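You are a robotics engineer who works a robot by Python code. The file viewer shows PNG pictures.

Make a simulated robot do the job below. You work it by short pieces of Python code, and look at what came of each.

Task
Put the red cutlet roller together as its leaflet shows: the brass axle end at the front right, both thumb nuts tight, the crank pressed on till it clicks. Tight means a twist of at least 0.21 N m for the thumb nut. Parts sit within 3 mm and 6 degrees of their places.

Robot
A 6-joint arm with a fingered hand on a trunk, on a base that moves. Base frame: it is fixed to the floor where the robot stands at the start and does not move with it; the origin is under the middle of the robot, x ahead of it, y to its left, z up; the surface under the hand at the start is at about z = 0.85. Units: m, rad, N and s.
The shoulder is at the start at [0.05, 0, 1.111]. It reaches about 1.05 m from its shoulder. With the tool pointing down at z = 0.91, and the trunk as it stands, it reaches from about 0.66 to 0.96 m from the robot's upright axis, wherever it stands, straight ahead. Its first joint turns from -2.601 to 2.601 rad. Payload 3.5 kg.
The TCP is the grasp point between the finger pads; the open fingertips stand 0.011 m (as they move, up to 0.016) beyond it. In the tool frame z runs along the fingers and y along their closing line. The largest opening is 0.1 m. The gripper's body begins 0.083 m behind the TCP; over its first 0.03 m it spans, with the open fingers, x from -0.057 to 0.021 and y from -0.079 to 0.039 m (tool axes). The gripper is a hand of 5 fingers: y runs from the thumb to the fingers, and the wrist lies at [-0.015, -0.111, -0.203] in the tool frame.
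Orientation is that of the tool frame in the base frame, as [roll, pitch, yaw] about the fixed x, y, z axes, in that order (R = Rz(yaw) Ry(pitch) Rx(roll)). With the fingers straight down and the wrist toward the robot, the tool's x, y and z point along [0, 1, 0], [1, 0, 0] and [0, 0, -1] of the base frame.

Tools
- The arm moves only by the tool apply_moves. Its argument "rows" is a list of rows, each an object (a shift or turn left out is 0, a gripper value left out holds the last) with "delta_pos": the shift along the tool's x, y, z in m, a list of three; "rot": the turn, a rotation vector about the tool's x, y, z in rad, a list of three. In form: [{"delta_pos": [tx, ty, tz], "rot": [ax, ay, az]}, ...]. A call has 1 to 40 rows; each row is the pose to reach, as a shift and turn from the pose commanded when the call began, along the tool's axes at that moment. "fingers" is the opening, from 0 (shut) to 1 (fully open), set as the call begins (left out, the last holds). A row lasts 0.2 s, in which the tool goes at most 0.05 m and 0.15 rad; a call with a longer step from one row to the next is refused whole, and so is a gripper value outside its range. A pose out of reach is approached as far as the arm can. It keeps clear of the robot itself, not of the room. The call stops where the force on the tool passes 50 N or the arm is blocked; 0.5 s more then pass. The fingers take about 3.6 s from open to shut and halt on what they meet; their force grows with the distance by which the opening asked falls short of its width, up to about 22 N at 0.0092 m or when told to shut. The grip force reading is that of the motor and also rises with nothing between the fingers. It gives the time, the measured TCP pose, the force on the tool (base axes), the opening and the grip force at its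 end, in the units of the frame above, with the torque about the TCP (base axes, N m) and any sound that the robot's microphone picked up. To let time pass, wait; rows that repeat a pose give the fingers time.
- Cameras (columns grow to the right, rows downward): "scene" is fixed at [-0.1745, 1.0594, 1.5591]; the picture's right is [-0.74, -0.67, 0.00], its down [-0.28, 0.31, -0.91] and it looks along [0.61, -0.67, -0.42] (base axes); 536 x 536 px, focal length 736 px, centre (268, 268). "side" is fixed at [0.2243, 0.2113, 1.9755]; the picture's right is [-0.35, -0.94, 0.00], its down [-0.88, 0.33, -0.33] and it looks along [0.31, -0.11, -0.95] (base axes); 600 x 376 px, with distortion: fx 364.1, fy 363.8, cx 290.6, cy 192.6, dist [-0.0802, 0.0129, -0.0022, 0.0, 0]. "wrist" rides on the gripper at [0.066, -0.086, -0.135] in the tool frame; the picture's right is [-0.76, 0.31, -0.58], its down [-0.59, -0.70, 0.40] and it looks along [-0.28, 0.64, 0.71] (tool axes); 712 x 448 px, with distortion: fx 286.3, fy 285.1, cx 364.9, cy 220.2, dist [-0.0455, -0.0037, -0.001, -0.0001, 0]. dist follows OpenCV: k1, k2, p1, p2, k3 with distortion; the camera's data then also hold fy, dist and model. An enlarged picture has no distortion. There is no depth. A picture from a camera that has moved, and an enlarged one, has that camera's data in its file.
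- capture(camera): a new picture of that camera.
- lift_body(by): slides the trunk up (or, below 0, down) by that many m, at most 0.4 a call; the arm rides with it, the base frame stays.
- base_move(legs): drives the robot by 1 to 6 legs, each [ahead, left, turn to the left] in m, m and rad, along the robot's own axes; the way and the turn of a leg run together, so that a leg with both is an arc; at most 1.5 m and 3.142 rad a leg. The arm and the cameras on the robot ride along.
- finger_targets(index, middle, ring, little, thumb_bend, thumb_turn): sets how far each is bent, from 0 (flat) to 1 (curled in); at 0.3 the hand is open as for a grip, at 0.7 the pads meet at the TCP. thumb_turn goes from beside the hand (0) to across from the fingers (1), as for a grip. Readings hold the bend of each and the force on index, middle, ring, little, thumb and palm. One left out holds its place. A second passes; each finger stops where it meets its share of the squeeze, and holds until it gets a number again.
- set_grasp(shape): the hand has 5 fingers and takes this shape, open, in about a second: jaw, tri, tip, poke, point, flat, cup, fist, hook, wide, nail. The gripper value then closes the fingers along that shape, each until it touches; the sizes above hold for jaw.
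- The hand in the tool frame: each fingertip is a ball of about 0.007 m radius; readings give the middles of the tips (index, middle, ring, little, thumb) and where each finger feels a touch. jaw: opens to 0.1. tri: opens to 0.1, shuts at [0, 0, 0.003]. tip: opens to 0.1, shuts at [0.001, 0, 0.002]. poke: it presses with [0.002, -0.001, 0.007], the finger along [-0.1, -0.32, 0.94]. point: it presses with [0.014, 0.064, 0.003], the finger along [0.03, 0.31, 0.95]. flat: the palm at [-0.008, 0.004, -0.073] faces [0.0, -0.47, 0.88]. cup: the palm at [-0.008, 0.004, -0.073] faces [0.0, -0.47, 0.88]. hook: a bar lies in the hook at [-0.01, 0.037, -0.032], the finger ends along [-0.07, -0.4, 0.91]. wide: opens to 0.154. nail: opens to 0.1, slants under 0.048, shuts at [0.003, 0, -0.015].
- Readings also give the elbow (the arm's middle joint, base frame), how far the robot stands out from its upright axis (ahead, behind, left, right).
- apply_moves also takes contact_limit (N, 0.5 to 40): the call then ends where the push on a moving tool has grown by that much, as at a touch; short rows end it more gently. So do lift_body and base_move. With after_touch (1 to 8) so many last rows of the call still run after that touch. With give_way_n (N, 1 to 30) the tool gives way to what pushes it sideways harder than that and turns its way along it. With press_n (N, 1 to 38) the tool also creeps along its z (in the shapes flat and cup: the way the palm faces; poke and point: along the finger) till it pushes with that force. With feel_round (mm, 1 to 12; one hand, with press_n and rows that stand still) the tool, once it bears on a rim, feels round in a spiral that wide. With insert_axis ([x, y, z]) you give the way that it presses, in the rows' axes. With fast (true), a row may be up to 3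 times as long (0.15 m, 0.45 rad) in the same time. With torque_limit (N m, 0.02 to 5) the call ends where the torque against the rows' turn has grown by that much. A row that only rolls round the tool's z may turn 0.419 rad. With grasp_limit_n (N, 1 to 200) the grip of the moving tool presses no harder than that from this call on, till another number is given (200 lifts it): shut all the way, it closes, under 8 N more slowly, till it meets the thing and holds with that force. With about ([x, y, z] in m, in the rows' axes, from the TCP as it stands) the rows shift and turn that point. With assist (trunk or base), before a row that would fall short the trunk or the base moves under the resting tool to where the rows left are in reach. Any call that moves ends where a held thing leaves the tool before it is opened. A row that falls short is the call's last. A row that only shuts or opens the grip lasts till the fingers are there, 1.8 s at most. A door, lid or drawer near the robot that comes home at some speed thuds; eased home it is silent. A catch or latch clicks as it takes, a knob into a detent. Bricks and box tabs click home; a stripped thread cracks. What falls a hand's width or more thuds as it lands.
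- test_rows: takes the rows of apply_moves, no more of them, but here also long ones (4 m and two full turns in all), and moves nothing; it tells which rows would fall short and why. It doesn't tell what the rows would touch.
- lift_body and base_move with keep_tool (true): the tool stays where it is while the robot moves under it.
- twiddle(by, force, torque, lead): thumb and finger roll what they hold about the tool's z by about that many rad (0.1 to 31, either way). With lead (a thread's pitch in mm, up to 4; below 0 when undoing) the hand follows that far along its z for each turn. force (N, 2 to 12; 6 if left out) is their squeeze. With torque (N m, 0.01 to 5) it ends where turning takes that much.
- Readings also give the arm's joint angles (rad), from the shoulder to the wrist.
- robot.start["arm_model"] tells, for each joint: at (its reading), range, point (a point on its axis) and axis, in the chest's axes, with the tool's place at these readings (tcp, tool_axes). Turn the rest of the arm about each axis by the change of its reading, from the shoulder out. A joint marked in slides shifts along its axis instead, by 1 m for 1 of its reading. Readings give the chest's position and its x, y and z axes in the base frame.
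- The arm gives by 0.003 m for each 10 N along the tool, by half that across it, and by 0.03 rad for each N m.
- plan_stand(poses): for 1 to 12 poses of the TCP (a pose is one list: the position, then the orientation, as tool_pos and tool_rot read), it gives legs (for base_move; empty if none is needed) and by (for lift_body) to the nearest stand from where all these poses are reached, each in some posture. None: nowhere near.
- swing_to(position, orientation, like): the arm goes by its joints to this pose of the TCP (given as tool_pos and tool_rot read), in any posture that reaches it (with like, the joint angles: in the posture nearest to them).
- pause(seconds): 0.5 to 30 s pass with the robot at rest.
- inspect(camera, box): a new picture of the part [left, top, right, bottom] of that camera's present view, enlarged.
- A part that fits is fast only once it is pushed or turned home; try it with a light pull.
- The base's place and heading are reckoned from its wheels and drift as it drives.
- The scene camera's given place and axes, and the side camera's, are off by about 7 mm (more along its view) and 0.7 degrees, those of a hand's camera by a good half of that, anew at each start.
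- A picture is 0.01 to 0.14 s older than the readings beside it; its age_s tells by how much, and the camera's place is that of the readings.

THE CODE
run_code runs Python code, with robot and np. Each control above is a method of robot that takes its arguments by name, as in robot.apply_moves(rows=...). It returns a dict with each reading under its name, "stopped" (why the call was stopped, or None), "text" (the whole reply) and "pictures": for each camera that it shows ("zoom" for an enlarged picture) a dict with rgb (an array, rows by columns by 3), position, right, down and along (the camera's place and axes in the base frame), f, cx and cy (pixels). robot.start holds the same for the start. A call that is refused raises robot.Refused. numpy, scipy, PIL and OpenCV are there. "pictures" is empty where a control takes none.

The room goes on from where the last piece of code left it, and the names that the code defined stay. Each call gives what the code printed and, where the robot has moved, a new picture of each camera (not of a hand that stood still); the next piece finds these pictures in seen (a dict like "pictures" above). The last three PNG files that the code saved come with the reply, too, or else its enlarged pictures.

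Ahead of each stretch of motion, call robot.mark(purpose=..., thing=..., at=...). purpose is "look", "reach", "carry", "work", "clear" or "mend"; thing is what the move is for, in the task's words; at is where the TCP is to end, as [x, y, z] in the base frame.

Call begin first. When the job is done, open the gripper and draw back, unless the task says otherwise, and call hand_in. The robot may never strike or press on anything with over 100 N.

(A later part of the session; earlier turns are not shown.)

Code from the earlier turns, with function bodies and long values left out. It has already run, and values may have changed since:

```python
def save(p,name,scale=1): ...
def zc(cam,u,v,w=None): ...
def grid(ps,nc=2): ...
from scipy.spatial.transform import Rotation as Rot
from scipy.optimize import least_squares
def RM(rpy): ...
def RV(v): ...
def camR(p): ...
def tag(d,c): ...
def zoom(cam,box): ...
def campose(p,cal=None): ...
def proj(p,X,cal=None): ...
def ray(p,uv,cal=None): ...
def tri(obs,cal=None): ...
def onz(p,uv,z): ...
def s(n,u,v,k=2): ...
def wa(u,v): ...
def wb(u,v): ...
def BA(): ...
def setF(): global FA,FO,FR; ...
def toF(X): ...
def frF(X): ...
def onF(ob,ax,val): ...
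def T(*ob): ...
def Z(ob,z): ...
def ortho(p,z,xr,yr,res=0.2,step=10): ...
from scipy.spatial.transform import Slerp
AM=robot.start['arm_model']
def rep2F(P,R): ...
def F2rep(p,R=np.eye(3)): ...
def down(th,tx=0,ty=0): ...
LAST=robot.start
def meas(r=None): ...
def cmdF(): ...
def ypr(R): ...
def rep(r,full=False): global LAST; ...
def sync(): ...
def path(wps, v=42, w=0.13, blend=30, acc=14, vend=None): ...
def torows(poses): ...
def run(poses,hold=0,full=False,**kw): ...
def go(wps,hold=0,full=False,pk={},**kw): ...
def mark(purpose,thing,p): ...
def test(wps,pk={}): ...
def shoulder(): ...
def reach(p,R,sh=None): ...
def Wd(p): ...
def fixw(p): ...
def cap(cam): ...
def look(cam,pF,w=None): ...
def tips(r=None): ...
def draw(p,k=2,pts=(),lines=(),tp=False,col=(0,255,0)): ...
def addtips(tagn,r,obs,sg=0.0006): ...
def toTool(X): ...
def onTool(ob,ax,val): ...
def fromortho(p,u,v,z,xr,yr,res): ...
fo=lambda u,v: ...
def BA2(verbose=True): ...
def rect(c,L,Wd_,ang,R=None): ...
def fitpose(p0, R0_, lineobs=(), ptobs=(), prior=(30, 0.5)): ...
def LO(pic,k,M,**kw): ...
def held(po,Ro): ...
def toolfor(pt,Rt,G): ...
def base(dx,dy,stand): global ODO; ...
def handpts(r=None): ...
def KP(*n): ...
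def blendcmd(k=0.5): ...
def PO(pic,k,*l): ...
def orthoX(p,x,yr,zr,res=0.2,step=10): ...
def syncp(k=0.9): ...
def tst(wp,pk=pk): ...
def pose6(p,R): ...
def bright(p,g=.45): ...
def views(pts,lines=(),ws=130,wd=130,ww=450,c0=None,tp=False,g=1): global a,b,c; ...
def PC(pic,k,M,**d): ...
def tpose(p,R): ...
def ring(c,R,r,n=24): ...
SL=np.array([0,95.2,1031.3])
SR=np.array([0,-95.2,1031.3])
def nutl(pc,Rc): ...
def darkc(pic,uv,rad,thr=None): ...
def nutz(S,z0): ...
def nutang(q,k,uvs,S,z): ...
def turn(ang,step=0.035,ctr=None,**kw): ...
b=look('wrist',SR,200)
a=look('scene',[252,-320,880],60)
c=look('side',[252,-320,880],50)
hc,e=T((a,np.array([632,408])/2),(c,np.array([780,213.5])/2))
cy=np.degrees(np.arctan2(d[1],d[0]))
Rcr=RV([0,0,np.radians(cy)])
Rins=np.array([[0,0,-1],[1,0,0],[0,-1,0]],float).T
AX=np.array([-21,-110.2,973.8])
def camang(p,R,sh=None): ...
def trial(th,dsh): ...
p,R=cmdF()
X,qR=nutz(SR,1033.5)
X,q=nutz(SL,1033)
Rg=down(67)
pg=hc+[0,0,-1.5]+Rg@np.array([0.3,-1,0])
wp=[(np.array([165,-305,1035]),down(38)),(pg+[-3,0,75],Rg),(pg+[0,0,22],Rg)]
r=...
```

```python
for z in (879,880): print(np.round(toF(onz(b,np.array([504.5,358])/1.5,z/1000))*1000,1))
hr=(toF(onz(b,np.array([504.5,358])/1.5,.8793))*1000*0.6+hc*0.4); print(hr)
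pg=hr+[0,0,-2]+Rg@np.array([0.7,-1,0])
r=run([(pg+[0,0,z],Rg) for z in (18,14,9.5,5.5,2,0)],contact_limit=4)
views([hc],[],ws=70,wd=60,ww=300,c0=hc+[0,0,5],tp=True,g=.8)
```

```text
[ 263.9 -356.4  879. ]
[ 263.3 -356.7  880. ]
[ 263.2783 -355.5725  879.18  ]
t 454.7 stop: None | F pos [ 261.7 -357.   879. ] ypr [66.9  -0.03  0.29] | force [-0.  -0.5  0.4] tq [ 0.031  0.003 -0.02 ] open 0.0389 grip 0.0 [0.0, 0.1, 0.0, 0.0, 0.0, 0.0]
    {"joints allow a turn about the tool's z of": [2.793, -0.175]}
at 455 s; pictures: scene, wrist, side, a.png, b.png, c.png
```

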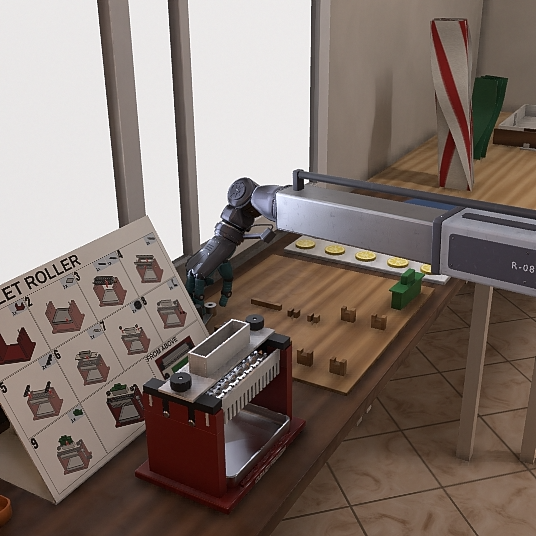

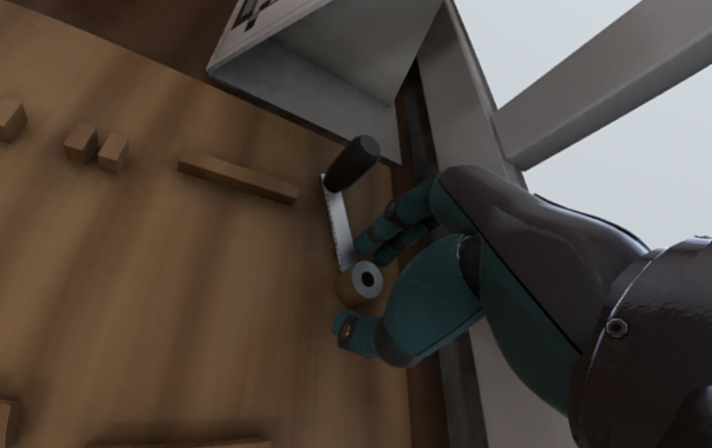

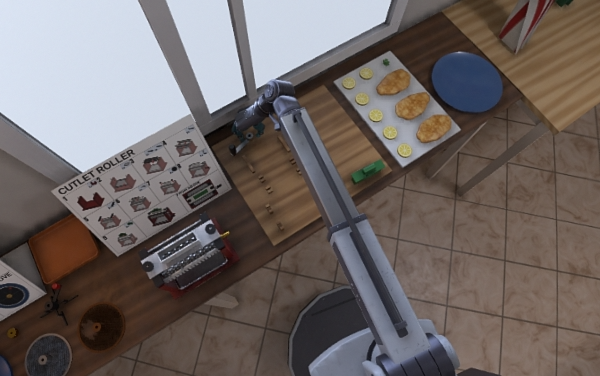

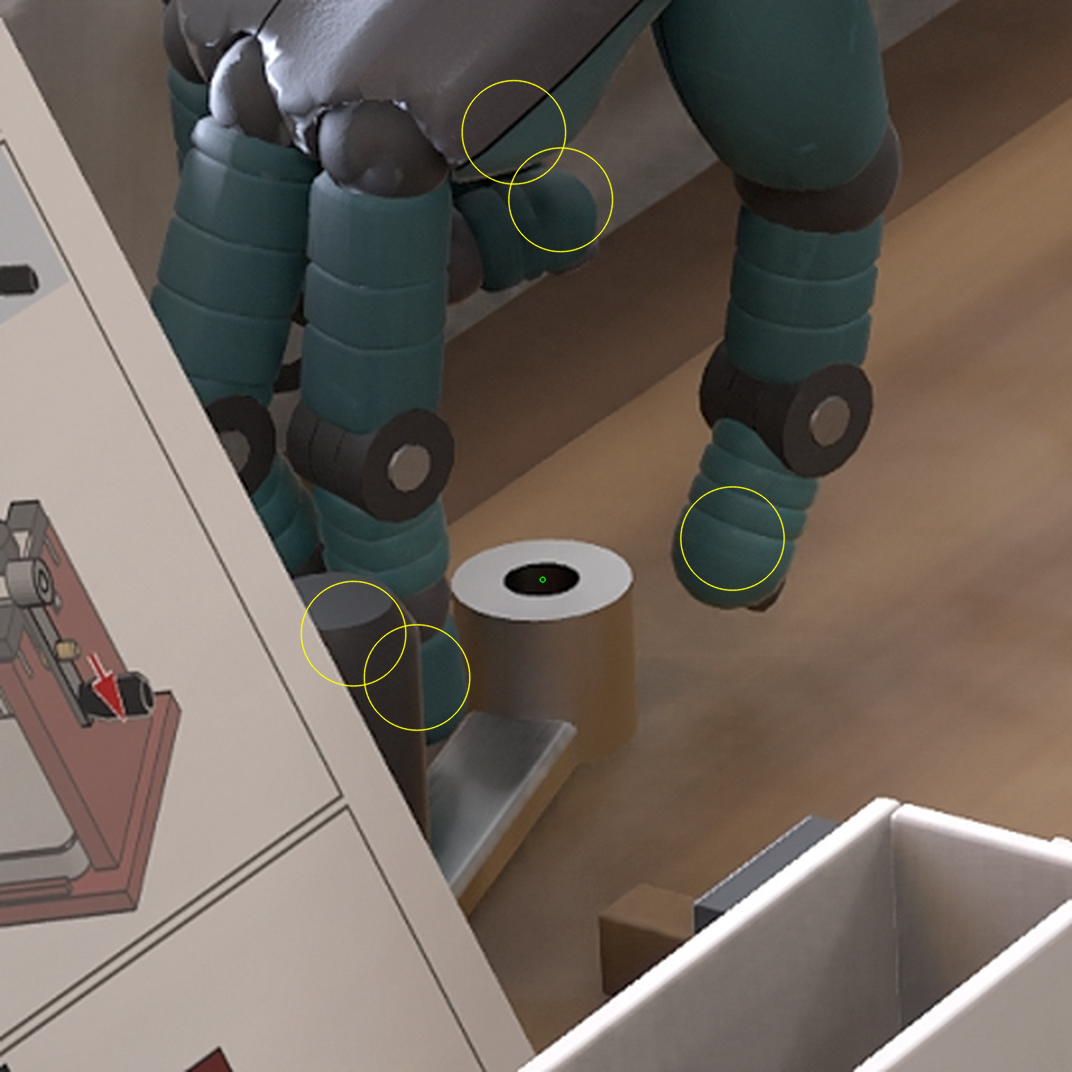

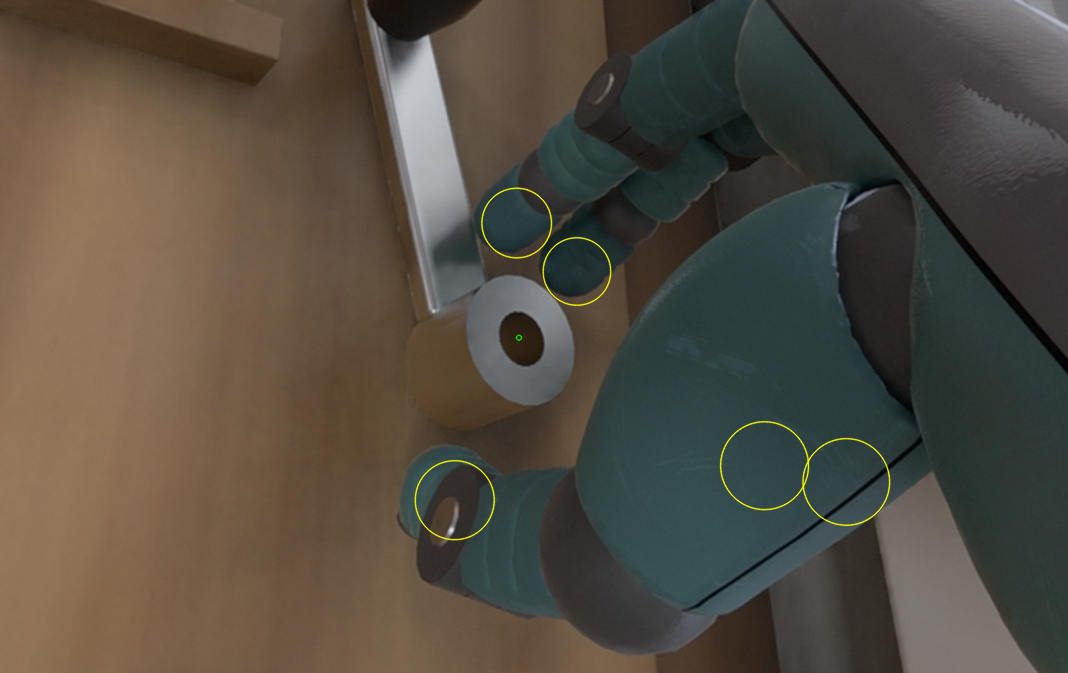

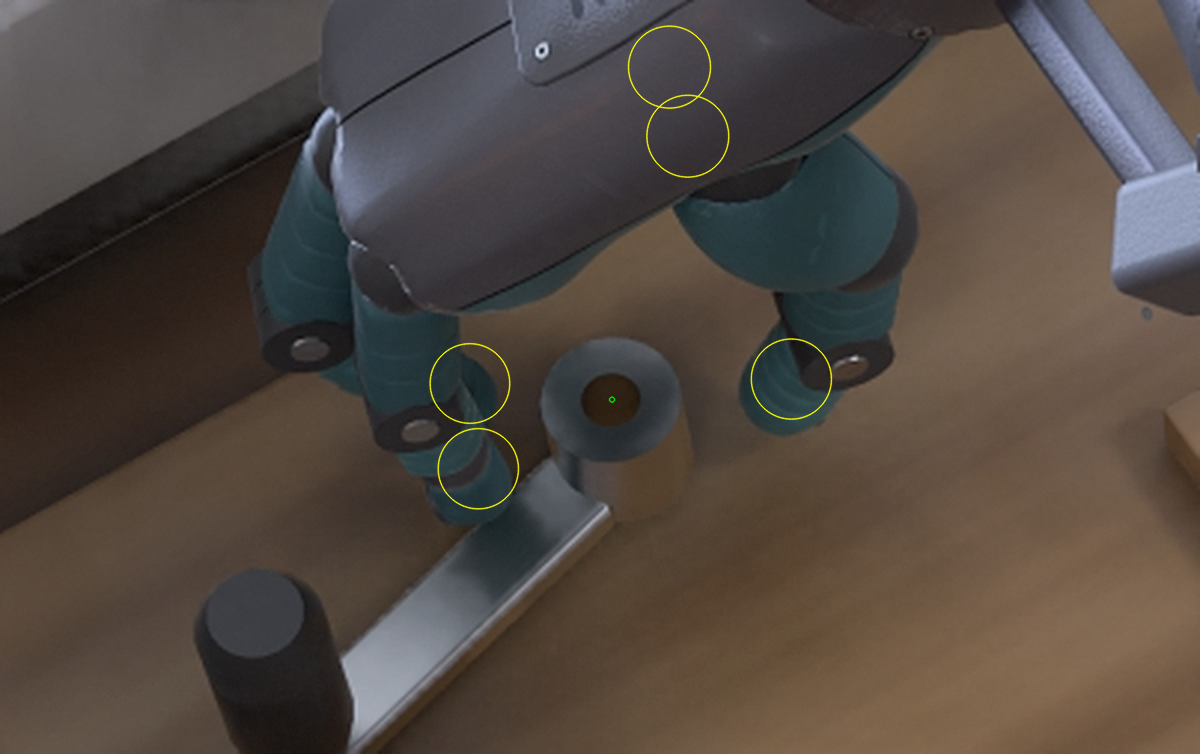

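```python
r=run([(pg+[0,0,-1.8],Rg)],hold=7,fingers=0,grasp_limit_n=18); print(LAST['fingertips'])
CK=dict(h=[0,0,0],hb=[0,0,-22],ht=[78,0,35.3],a1=[87,-7.2,-15.8],a2=[87,7.2,-15.8],r1=[10,-7,-15.8],r2=[10,7,-15.8]); CK={k:np.array(v,float) for k,v in CK.items()}
def crl(p,R): return [ring(p,R,12),ring(p+R@CK['hb'],R,12),ring(p+R@CK['ht'],R,7.7),[p+R@CK[k] for k in ('r1','a1','a2','r2')]]
views([hc],crl(hc,Rcr),ws=70,wd=60,ww=350,c0=hc+[-5,20,5],tp=False,g=.8)
```

```text
t 456.7 stop: None | F pos [ 263.7 -356.4  874.7] ypr [66.9  -0.03  0.29] | force [-0.4 -0.6  0.5] tq [-0.004 -0.02   0.01 ] open 0.015 grip 12.7 [5.5, 4.8, 0.0, 0.0, 10.1, 0.0]
    {'mean force': [0.06, -0.16, 0.17], 'touch': [[0.0072, 0.0077, 0.0037], [-0.0062, 0.0067, 0.0025], None, None, [0.0014, -0.0126, 0.0034]], "joints allow a turn about the tool's z of": [2.793, -0.175]}
[[0.0086, 0.0136, 0.0029], [-0.0093, 0.0106, 0.0028], [-0.0231, -0.0196, -0.0472], [-0.0325, -0.0166, -0.056], [-0.0002, -0.0184, 0.0025]]
at 457 s; pictures: scene, wrist, side, a.png, b.png, c.png
```

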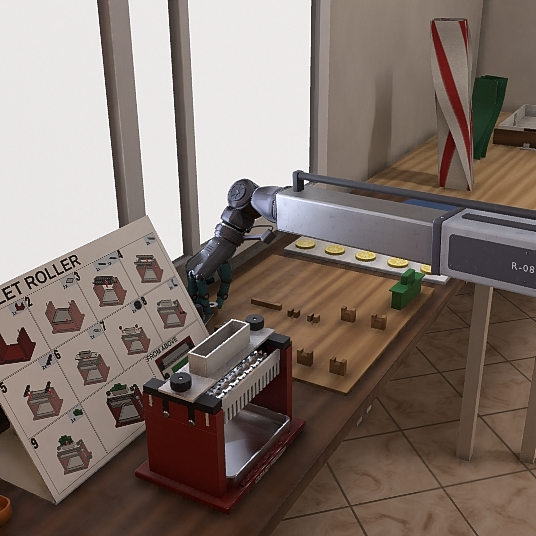

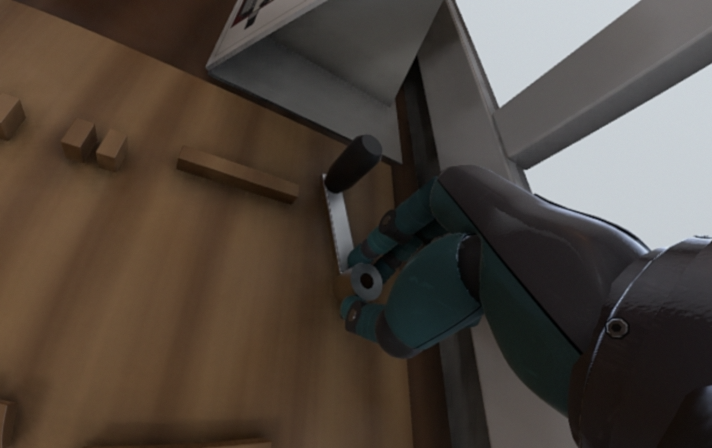

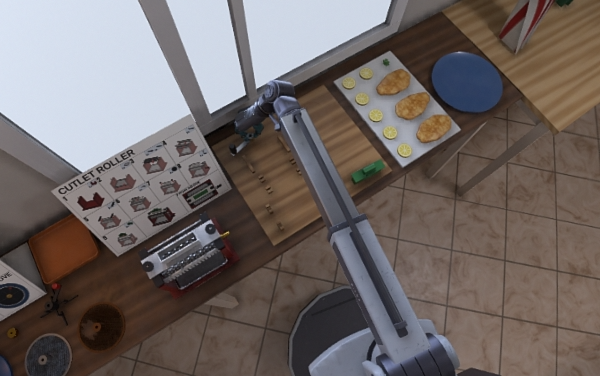

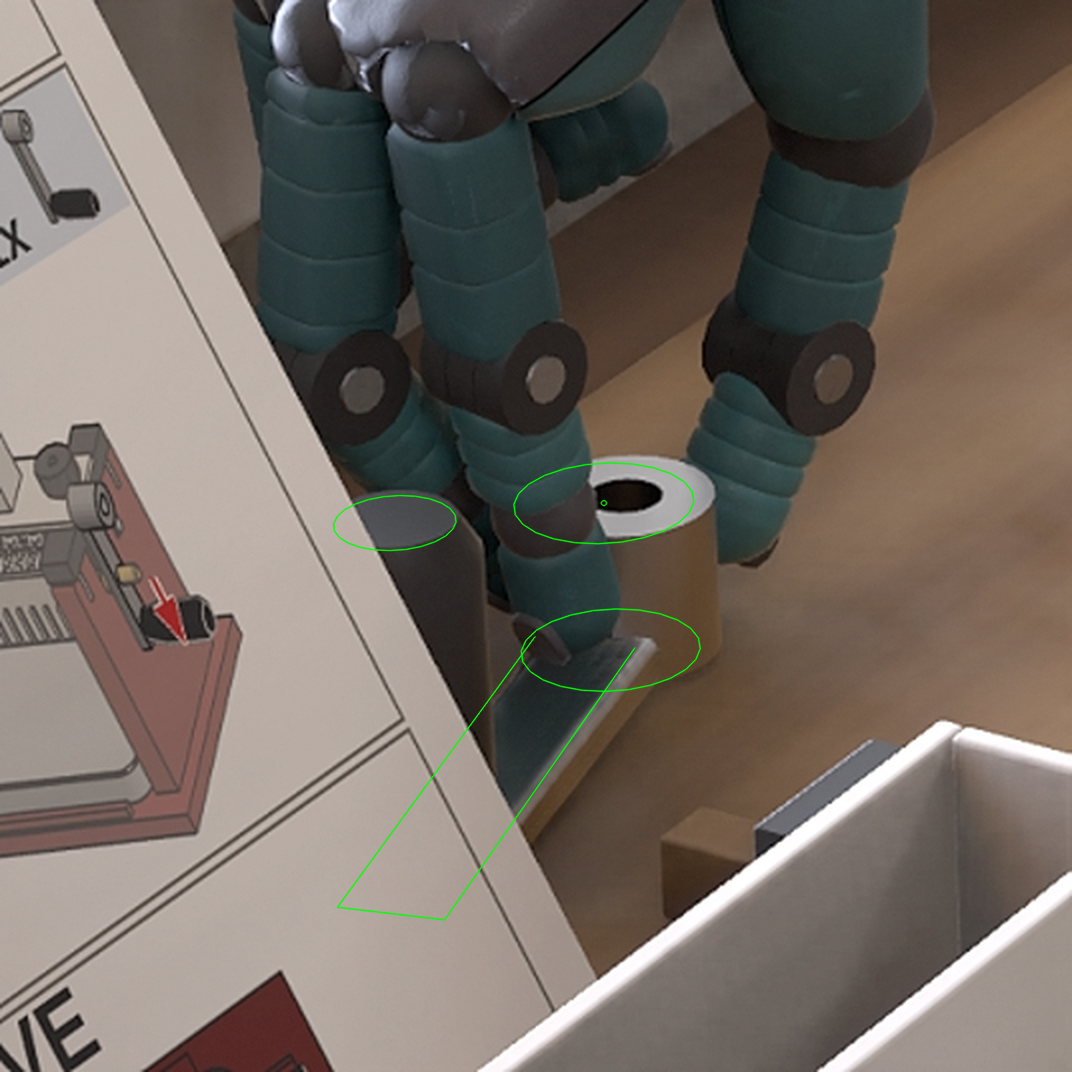

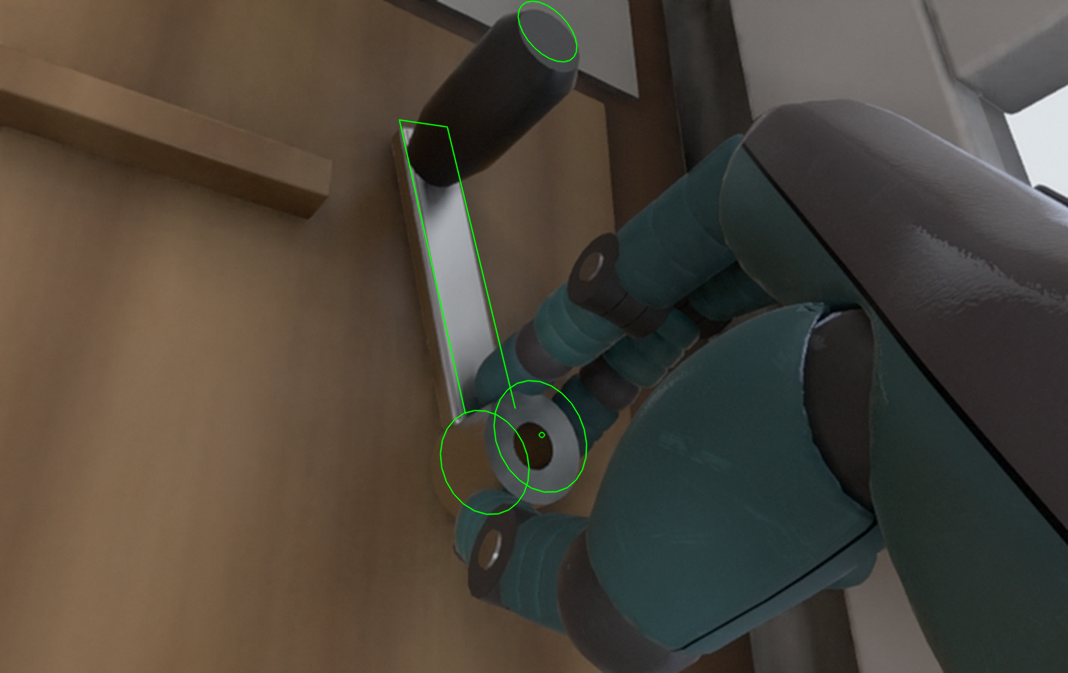

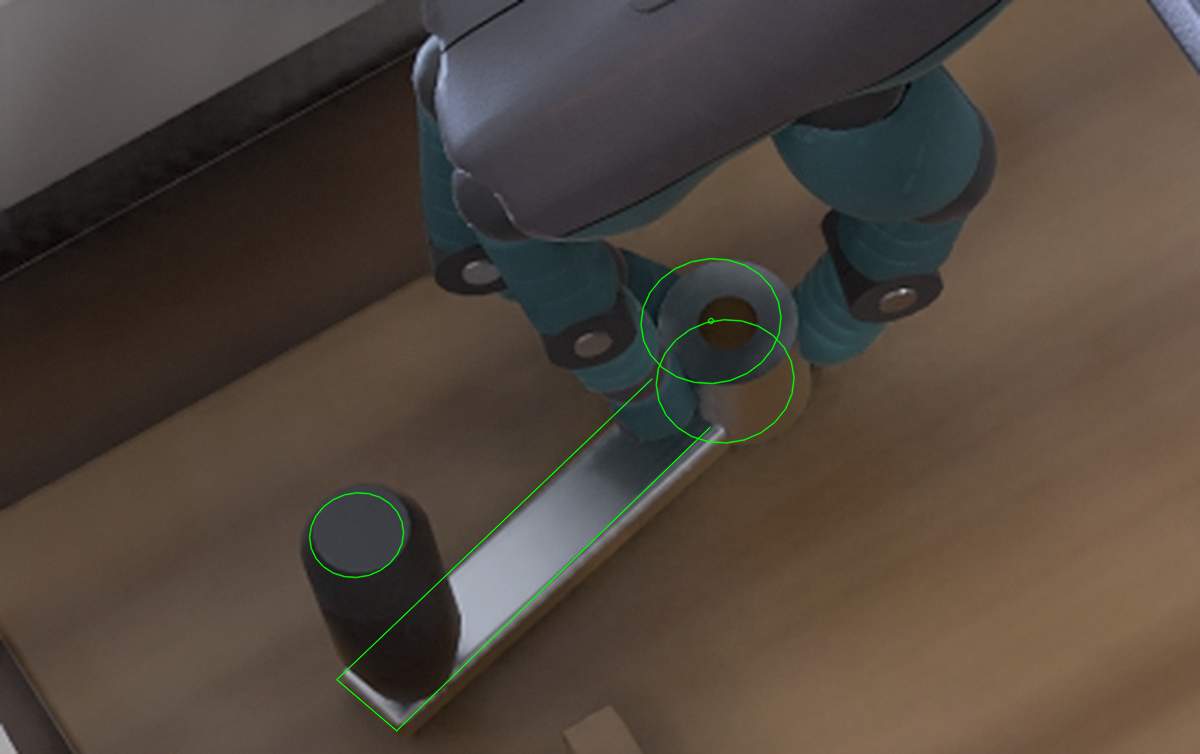

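```python
X,e=T((a,np.array([624,495])/2),(c,np.array([727,323])/2)); print(X,e)
sync(); G=held(X,RV([0,0,np.radians(cy-1.4)])); print(G[0])
mark('carry','crank',toolfor(AX+[0,-48,0],Rins,G)[0])
r=rep(robot.lift_body(by=0.093)); sync(); print(shoulder(),LAST['fingertips'])
p,R=cmdF(); pc=p+R@G[0]; Rc=R@G[1]
views([pc],crl(pc,Rc),ws=80,wd=70,ww=350,c0=pc+Rc@np.array([35,0,5]),tp=False,g=.8)
```

```text
[ 260.5 -356.1  879.8] 0.1
[ 3.0901 -0.9406 -5.0852]
t 458.3 stop: None | F pos [ 263.  -356.1  967.8] ypr [66.9   0.09  0.23] | force [ 0.3 -0.7 -1. ] tq [-0.041 -0.001  0.   ] open 0.0118 grip 18.3 [10.6, 6.5, 0.0, 0.0, 17.3, 0.0]
    {'touch': [[0.0077, 0.0076, 0.003], [-0.007, 0.007, 0.0034], None, None, [-0.001, -0.0135, 0.0033]]}
[-549.8347 -321.5385 1204.5997] [[0.0091, 0.0124, 0.0031], [-0.0093, 0.0106, 0.0028], [-0.0228, -0.0198, -0.0539], [-0.031, -0.0168, -0.0621], [-0.0015, -0.0165, 0.0018]]
at 458 s; pictures: scene, wrist, side, a.png, b.png, c.png
```

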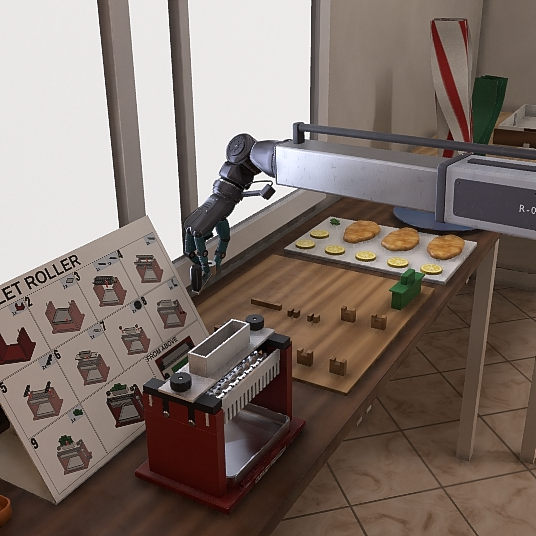

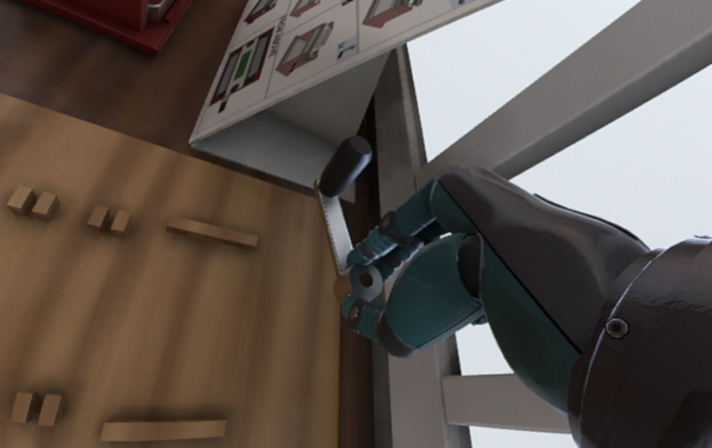

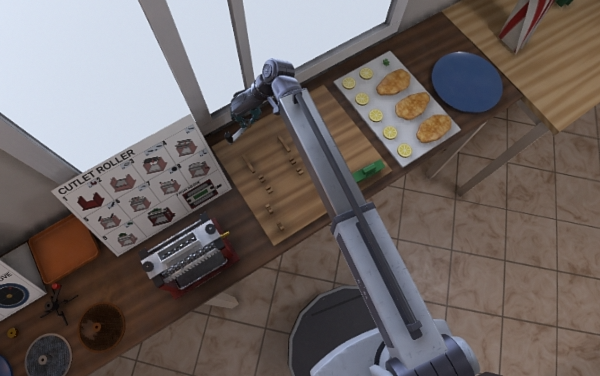

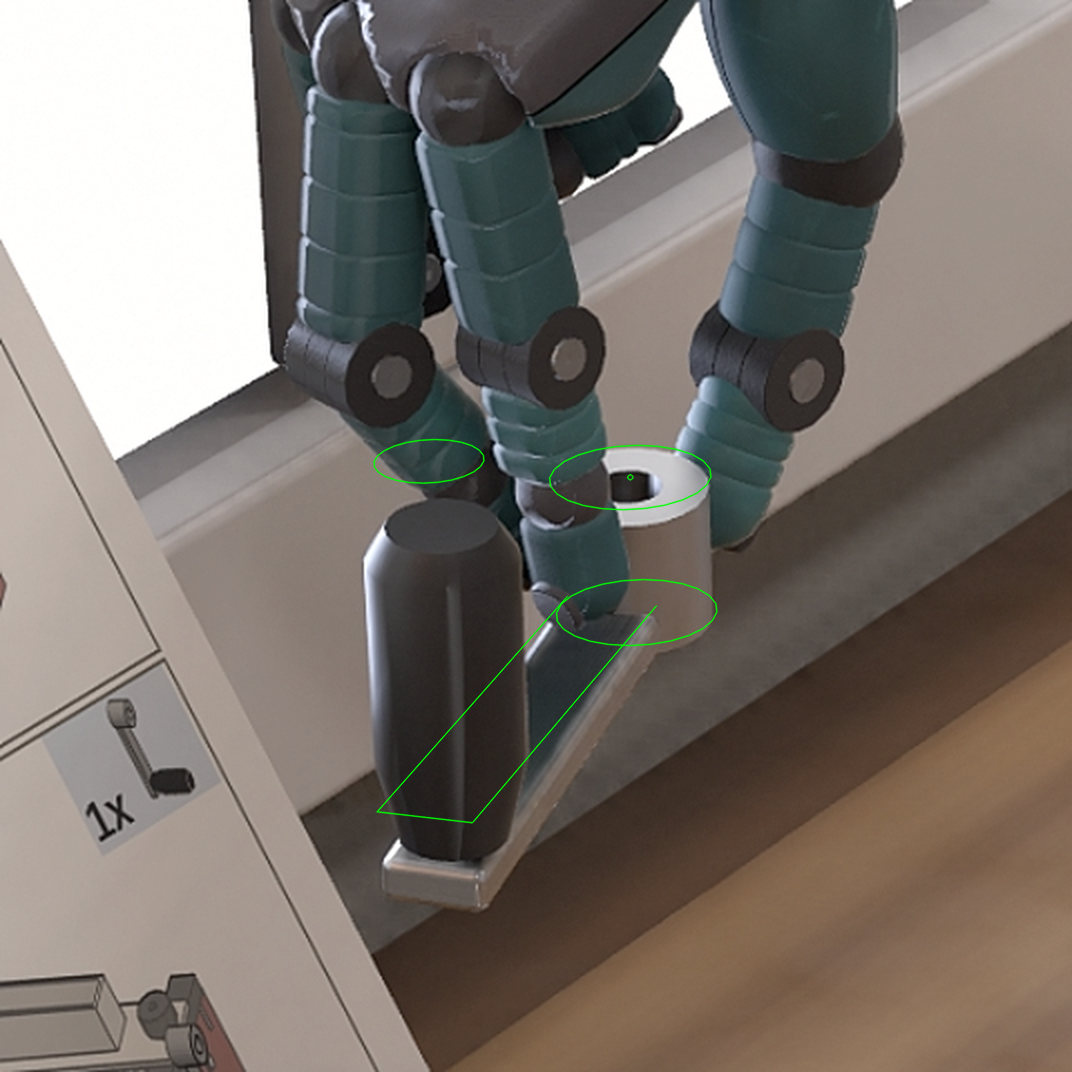

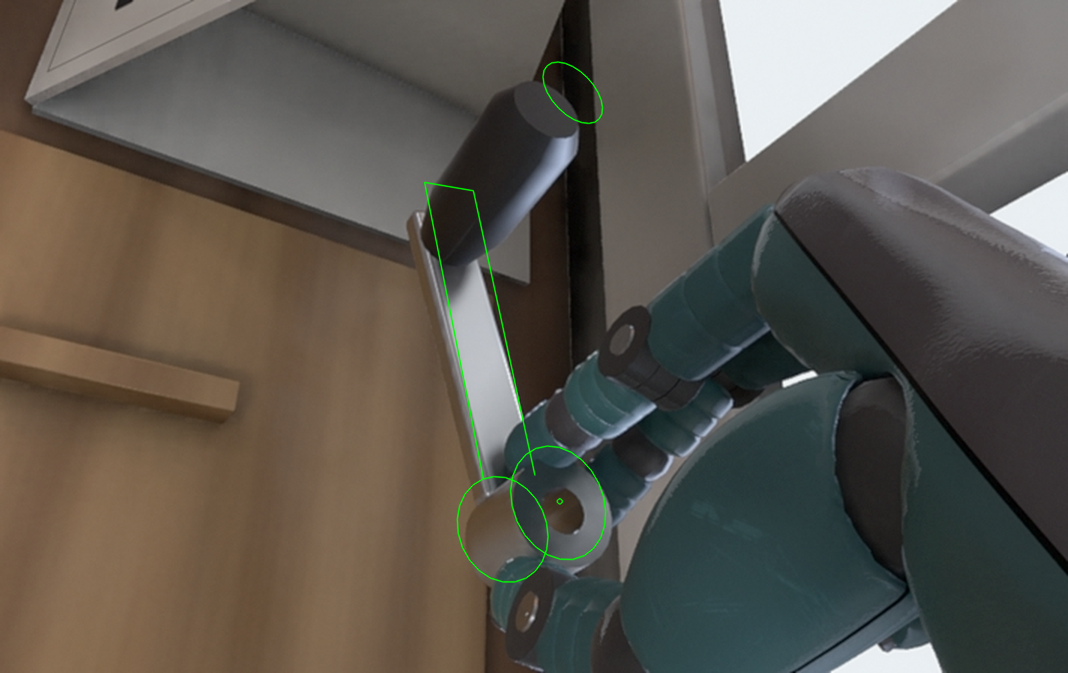

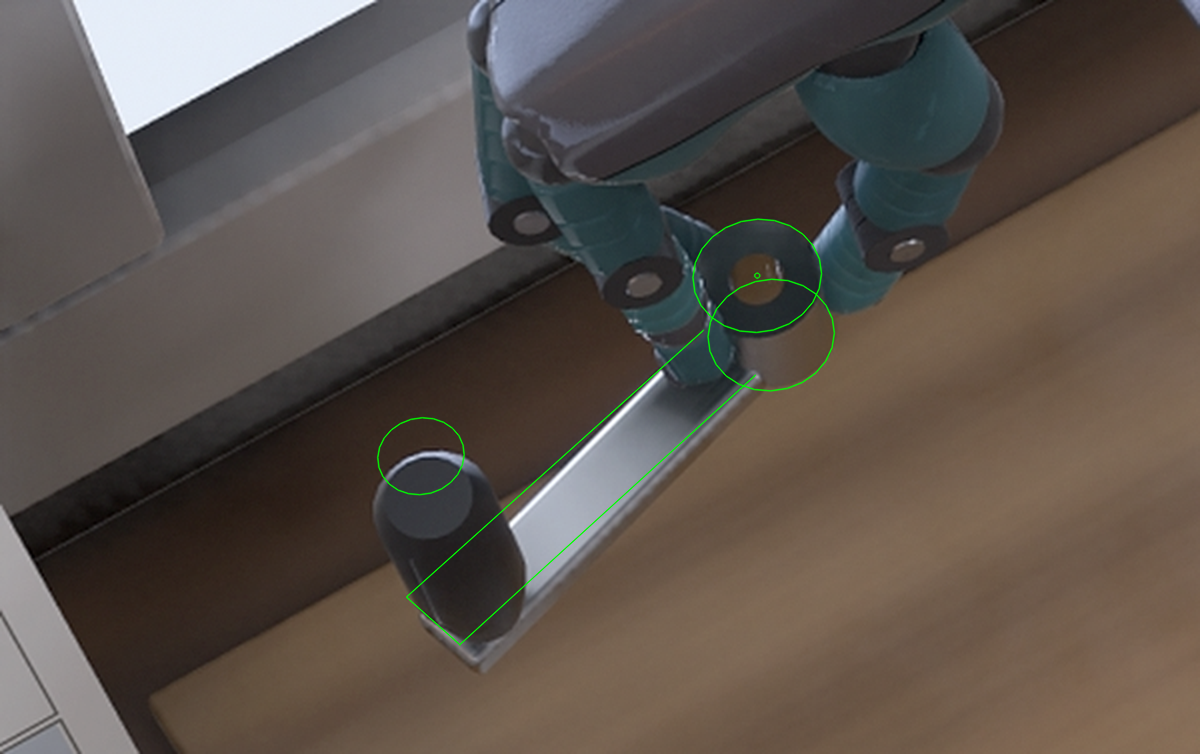

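```python
ob=PC(a,2,CK,h=(626,486),ht=(441,526),a1=(382,861),a2=(484,871),r2=(655,615))+PC(c,2,CK,h=(755,279),ht=(429,498),a1=(420,616),a2=(479,666),r2=(758,375))
pc,Rc=fitpose(pc,Rc,(),ob)
G=held(pc,Rc); print(G)
p,R=cmdF()
pe,Re=toolfor(AX+[0,-56,0],Rins,G)
sl=Slerp([0,1],Rot.from_matrix([R,Re]))
wp=[(np.array([170,-330,1020.]),sl(0.3).as_matrix()),(pe+[25,-40,30],sl(0.88).as_matrix()),(pe,Re)]
pkc=dict(blend=45,acc=8,v=34,w=0.11,vend=5)
print(tst(wp,pkc))
for q_,R_ in path(wp,**pkc):
    h=q_+R_@G[0]; print(np.round(h),np.round(h+R_@G[1]@np.array([90,0,-22])),np.round(h+R_@G[1]@np.array([90,0,35])),reach(q_,R_),camang(q_,R_))
```

```text
pose [ 260.2 -355.3  971.7] rpy [ -2.43   5.   105.12] sd [0.2 0.1 0.2] [0.13 0.22 0.12] res [ 0.6 -0.3  0.6 -1.2  2.5  0.1 -0.4  2.  -0.6  0.5  0.  -0.1 -1.2 -0.1  0.3 -0.3 -1.8 -1.5 -0.1 -0.4]
(array([ 2.9912, -0.3859, -3.8959]), array([[ 0.616 ,  0.7825,  0.0912],
       [ 0.7828, -0.621 ,  0.0407],
       [ 0.0884,  0.0463, -0.995 ]]))
would fall short: row 17, 18, 19, 20, 21, 22, 23, 24, 25, 26, 27, 28, 29, 30, 31, 32 (row 17: joint 6 at its end (1 is at the shoulder); short by 0.007 m and 0.07 rad; another posture of the arm reaches the last pose; with assist the robot looks for a place from which the rows are in reach) [(682, 87), (587, 107), (587, 106)]
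False
[ 257. -355.  973.] [ 234. -270.  943.] [ 230. -266. 1000.] (794, 81) 83
[ 252. -353.  976.] [ 227. -269.  946.] [ 220. -266. 1002.] (786, 81) 83
[ 244. -351.  980.] [ 216. -269.  949.] [ 206. -266. 1005.] (774, 81) 84
[ 233. -348.  986.] [ 201. -268.  953.] [ 187. -266. 1009.] (759, 81) 86
[ 221. -346.  992.] [ 186. -267.  958.] [ 168. -268. 1012.] (744, 81) 88
[ 210. -343.  998.] [ 171. -267.  962.] [ 149. -269. 1014.] (729, 82) 91
[ 198. -340. 1004.] [ 156. -267.  965.] [ 131. -272. 1016.] (716, 83) 93
[ 187. -337. 1010.] [ 142. -268.  969.] [ 114. -274. 1018.] (703, 84) 96
[ 176. -334. 1016.] [ 129. -268.  972.] [  98. -277. 1019.] (691, 85) 98
[ 165. -330. 1019.] [ 116. -267.  972.] [  82. -279. 1017.] (680, 86) 101
[ 154. -323. 1020.] [ 104. -264.  970.] [  68. -279. 1012.] (670, 88) 103
[ 143. -316. 1019.] [  93. -260.  965.] [  56. -278. 1005.] (661, 89) 105
[ 133. -308. 1018.] [  82. -255.  961.] [  44. -277.  997.] (652, 90) 107
[ 123. -300. 1016.] [  72. -251.  956.] [  33. -276.  990.] (644, 91) 108
[ 112. -292. 1015.] [  62. -247.  952.] [  23. -275.  982.] (637, 93) 109
[ 102. -285. 1014.] [  53. -242.  948.] [  14. -274.  975.] (630, 94) 999
[  92. -277. 1013.] [  45. -238.  943.] [   7. -273.  968.] (624, 96) 999
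[  82. -269. 1012.] [  37. -233.  939.] [  -0. -271.  960.] (619, 97) 999
[  71. -261. 1010.] [  29. -228.  935.] [  -6. -269.  954.] (614, 99) 999
[  61. -253. 1009.] [  22. -223.  931.] [ -11. -266.  947.] (610, 100) 999
[  51. -245. 1008.] [  15. -217.  928.] [ -16. -263.  941.] (605, 102) 999
[  41. -237. 1007.] [   9. -211.  924.] [ -19. -260.  935.] (601, 103) 999
[  31. -229. 1006.] [   3. -205.  921.] [ -22. -255.  930.] (598, 104) 999
[  21. -221. 1005.] [  -3. -198.  919.] [ -24. -251.  925.] (594, 105) 999
[  11. -213. 1004.] [  -9. -191.  916.] [ -26. -245.  920.] (590, 106) 999
[   2. -203. 1000.] [ -13. -182.  911.] [ -26. -237.  914.] (588, 107) 999
[  -5. -193.  994.] [ -16. -172.  904.] [ -25. -228.  906.] (587, 107) 999
[ -10. -184.  987.] [ -17. -163.  897.] [ -24. -220.  898.] (587, 106) 999
[ -15. -177.  982.] [ -19. -156.  892.] [ -23. -212.  892.] (587, 106) 999
[ -18. -172.  978.] [ -20. -150.  888.] [ -22. -207.  888.] (587, 106) 999
[ -20. -168.  975.] [ -21. -146.  885.] [ -21. -203.  885.] (587, 106) 999
[ -21. -166.  974.] [ -21. -144.  884.] [ -21. -201.  884.] (587, 106) 999
at 458 s; pictures: scene, wrist, side
```

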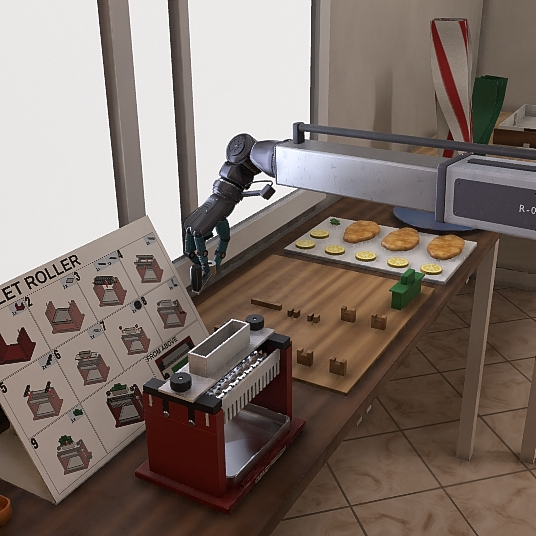

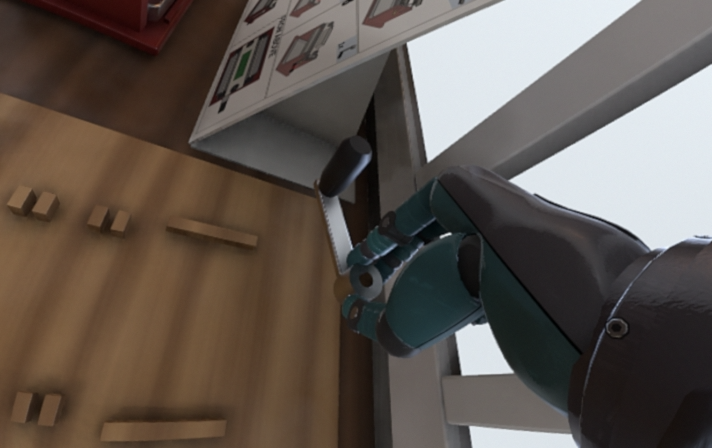

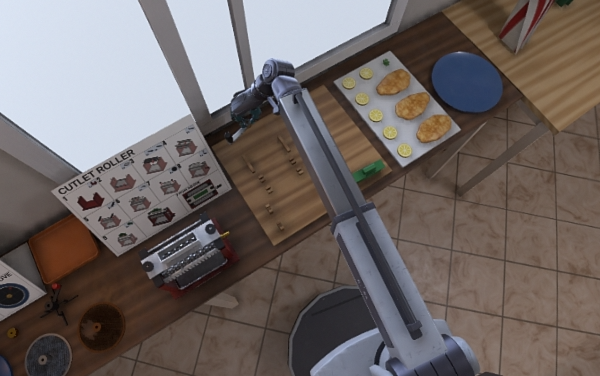

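```python
def fk(qj):
    p=np.array(AM['tcp'],float); R=np.array(AM['tool_axes'],float).T
    for j in range(6,-1,-1):
        ax_=np.array(AM['axis'][j],float); d=qj[j]-AM['at'][j]
        if not ax_.any(): continue
        ax_/=np.linalg.norm(ax_)
        if AM['slides'][j]: p=p+ax_*d
        else:
            Q=RV(ax_*d); pt_=np.array(AM['point'][j]); p=pt_+Q@(p-pt_); R=Q@R
    C=np.array(LAST['chest axes']).T; pw=np.array(LAST['chest position'])+C@p
    U,_,Vt=np.linalg.svd(FR.T@C@R)
    return toF(pw)*1000,U@Vt
def ik(p,R,q0):
    def res(x):
        a_,b_=fk(x); return np.r_[(a_-p)/100,Rot.from_matrix(R.T@b_).as_rotvec(),x[2]]
    return least_squares(res,q0).x
q0=np.array(LAST['joint angles']); print(q0,fk(q0)[0],meas()[0],Rot.from_matrix(fk(q0)[1].T@meas()[1]).magnitude())
q1=ik(pe,Re,np.r_[q0[:6],1.5]); print(np.round(q1,2))
for t in np.linspace(0,1,11):
    q_,R_=fk(q0+(q1-q0)*t); h=q_+R_@G[0]
    print(round(t,1),np.round(h),np.round(h+R_@G[1]@np.array([90,0,-22])),np.round(h+R_@G[1]@np.array([90,0,35])),np.round(q_+R_@np.array([66,-86,-135])),reach(q_,R_),camang(q_,R_))
```

```text
[-0.037  1.529  0.     0.318  0.639 -1.405 -1.415] [ 263.9035 -355.8319  967.6512] [ 263.0477 -356.0899  967.8   ] 0.0019782129898362247
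[-0.15  1.37  0.    0.11  0.89 -1.85  1.96]
0.0 [ 261. -355.  972.] [ 239. -270.  942.] [ 235. -266.  999.] [ 170. -409. 1103.] (798, 80) 83
0.1 [ 222. -326.  969.] [ 215. -235.  952.] [ 225. -237. 1008.] [ 152. -376. 1114.] (777, 83) 81
0.2 [ 186. -297.  970.] [ 196. -206.  960.] [ 218. -217. 1012.] [ 142. -347. 1125.] (756, 86) 87
0.3 [ 154. -271.  974.] [ 182. -183.  965.] [ 213. -203. 1008.] [ 139. -324. 1133.] (735, 88) 97
0.4 [ 125. -247.  979.] [ 168. -167.  964.] [ 204. -195.  997.] [ 141. -308. 1135.] (714, 91) 105
0.5 [ 100. -226.  983.] [ 153. -155.  957.] [ 190. -192.  979.] [ 145. -297. 1129.] (693, 93) 109
0.6 [  76. -208.  986.] [ 133. -148.  944.] [ 167. -192.  956.] [ 146. -291. 1116.] (672, 96) 999
0.7 [  54. -194.  986.] [ 106. -144.  928.] [ 134. -194.  932.] [ 141. -290. 1095.] (650, 98) 999
0.8 [  31. -182.  984.] [  72. -143.  911.] [  91. -196.  909.] [ 129. -291. 1068.] (629, 101) 999
0.9 [   7. -173.  980.] [  29. -143.  895.] [  38. -199.  892.] [ 107. -294. 1040.] (608, 103) 999
1.0 [ -21. -166.  974.] [ -21. -144.  884.] [ -21. -201.  884.] [  75. -299. 1014.] (587, 106) 999
at 458 s; pictures: none, as the robot has not moved
```

```python
p,R=cmdF(); e0=p-fk(q0)[0]; E0=Rot.from_matrix(R@fk(q0)[1].T).as_rotvec()
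def jp(t):
    q_,R_=fk(q0+(q1-q0)*t); s_=np.sin(np.pi*t)
    return q_+e0*(1-t)+np.array([-55*s_*(1.25-t),-50*s_*(1.15-t*.7),28*s_*(0.3+t)]),RV(E0*(1-t))@R_
st=np.array([min(1,.25*(i+1),.2*(36-i)) for i in range(36)]); ts=np.cumsum(st)/st.sum()
poses=[jp(t) for t in ts]
def dleaf(X):
    n=np.array([-260,0,148.]); n/=np.linalg.norm(n); d=(X-[140,0,853])@n; return np.hypot(max(d,0),max(-210-X[1],0))
pv=(p,R); out=[]
for q_,R_ in poses:
    h=q_+R_@G[0]; P_=[h+R_@G[1]@np.array(v) for v in ([90,0,-22],[90,0,35],[0,0,-22])]+[q_+R_@np.array(v) for v in ([80,-86,-135],[0,50,-40])]
    out.append((round(np.linalg.norm(q_-pv[0])),round(Rot.from_matrix(pv[1].T@R_).magnitude(),3),round(min(dleaf(X) for X in P_)),np.round(P_[0]).tolist(),np.round(P_[1]).tolist(),reach(q_,R_),camang(q_,R_))); pv=(q_,R_)
for x in out[::2]+out[-1:]: print(x)
print(robot.test_rows(rows=torows(poses))['text'].split('\n')[0])
```

```text
(5, 0.027, 55, [234.0, -269.0, 943.0], [232.0, -265.0, 1000.0], (795, 81), 82)
(14, 0.08, 50, [217.0, -261.0, 948.0], [219.0, -260.0, 1005.0], (780, 82), 80)
(18, 0.107, 41, [192.0, -251.0, 956.0], [203.0, -254.0, 1012.0], (757, 84), 80)
(17, 0.107, 42, [171.0, -241.0, 965.0], [189.0, -249.0, 1018.0], (737, 87), 82)
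(15, 0.107, 52, [154.0, -231.0, 972.0], [179.0, -245.0, 1021.0], (718, 89), 87)
(14, 0.106, 63, [140.0, -222.0, 978.0], [171.0, -242.0, 1022.0], (701, 91), 93)
(12, 0.106, 68, [129.0, -214.0, 981.0], [164.0, -239.0, 1020.0], (685, 93), 99)
(11, 0.106, 69, [121.0, -206.0, 982.0], [158.0, -236.0, 1014.0], (672, 95), 104)
(10, 0.106, 70, [114.0, -198.0, 981.0], [151.0, -233.0, 1006.0], (660, 96), 108)
(9, 0.106, 70, [106.0, -190.0, 976.0], [143.0, -230.0, 994.0], (649, 98), 999)
(9, 0.106, 72, [98.0, -183.0, 968.0], [132.0, -227.0, 980.0], (640, 99), 999)
(8, 0.106, 75, [89.0, -175.0, 958.0], [119.0, -223.0, 965.0], (631, 101), 999)
(8, 0.106, 80, [77.0, -168.0, 946.0], [102.0, -219.0, 948.0], (623, 102), 999)
(8, 0.106, 90, [61.0, -162.0, 933.0], [82.0, -215.0, 932.0], (616, 103), 999)
(8, 0.105, 103, [43.0, -156.0, 918.0], [57.0, -211.0, 916.0], (608, 104), 999)
(9, 0.105, 121, [20.0, -150.0, 904.0], [28.0, -207.0, 901.0], (600, 104), 999)
(7, 0.084, 140, [-4.0, -146.0, 891.0], [-0.0, -203.0, 890.0], (592, 105), 999)
(4, 0.042, 151, [-18.0, -145.0, 885.0], [-18.0, -202.0, 885.0], (588, 106), 999)
(2, 0.021, 152, [-21.0, -144.0, 884.0], [-21.0, -201.0, 884.0], (587, 106), 999)
would fall short: row 32, 33, 34, 35, 36 (row 32: joint 6 at its end (1 is at the shoulder); short by 0.003 m and 1.536 rad; another posture of the arm reaches the last pose; with assist the robot looks for a place from which the rows are in reach)
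at 458 s; pictures: scene, wrist, side
```

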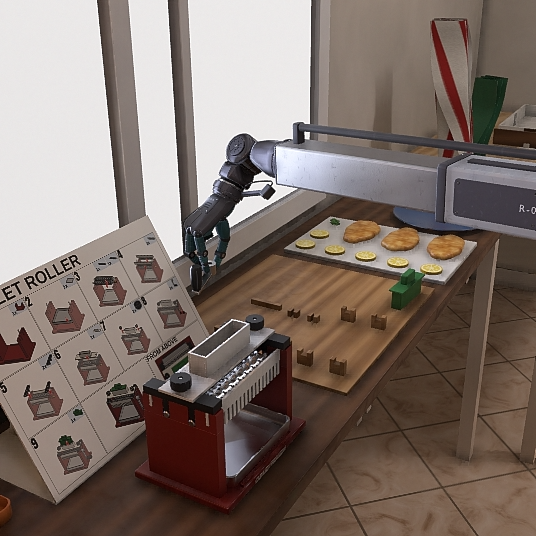

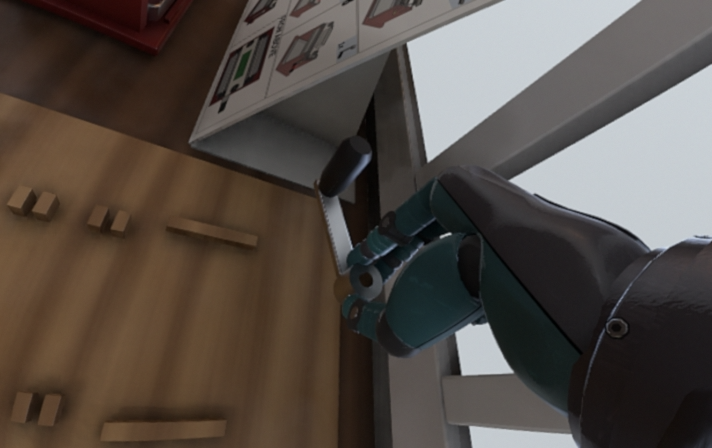

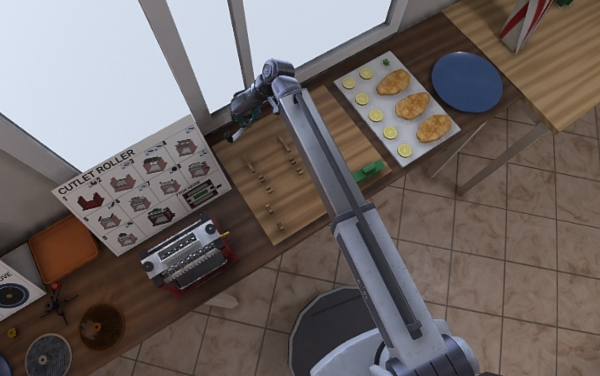

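```python
_torows=torows
def torows(poses):
    rows=_torows(poses); pv=np.zeros(3)
    for r_ in rows:
        v=np.array(r_['rot']); n=np.linalg.norm(v)
        if n>1e-6:
            v2=v*(n-2*np.pi)/n
            if np.linalg.norm(v2-pv)<np.linalg.norm(v-pv): v=v2
        r_['rot']=[float(x) for x in v]; pv=v
    return rows
t=robot.test_rows(rows=torows(poses))['text'].split('\n')[0]; print(t)
if t.startswith('every'):
    r=run(poses); syncp(); blendcmd(.4); print(LAST['fingertips'],LAST['joint angles'])
    p,R=cmdF(); pc=p+R@G[0]; Rc=R@G[1]
    pin=[ring(AX+[0,y_,0],Rins,r_) for y_,r_ in ((0,8),(-20.4,4.25))]
    views([pc],crl(pc,Rc)+pin,ws=100,wd=70,ww=400,c0=pc+Rc@np.array([25,0,-10]),tp=False,g=.7)
```

```text
every row is in reach
t 465.7 stop: None | F pos [ -24.  -161.2  975.3] ypr [-176.57   42.37  -76.03] | force [ 0.5  1.  -0.6] tq [-0.02   0.004  0.03 ] open 0.0143 grip 17.6 [10.5, 8.0, 0.0, 0.0, 16.2, 0.0]
    {'touch': [[0.0061, 0.0092, 0.0025], [-0.006, 0.0081, 0.0031], None, None, [-0.0003, -0.0122, 0.0017]], "joints allow a turn about the tool's z of": [0.349, -0.873]}
[[0.0079, 0.0135, 0.0025], [-0.0078, 0.0124, 0.0034], [-0.0228, -0.0198, -0.0539], [-0.031, -0.0168, -0.0621], [-0.0015, -0.0165, 0.0018]] [-0.155, 1.372, 0.0, 0.106, 0.892, -1.838, 1.953]
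at 466 s; pictures: scene, wrist, side, a.png, b.png, c.png
```

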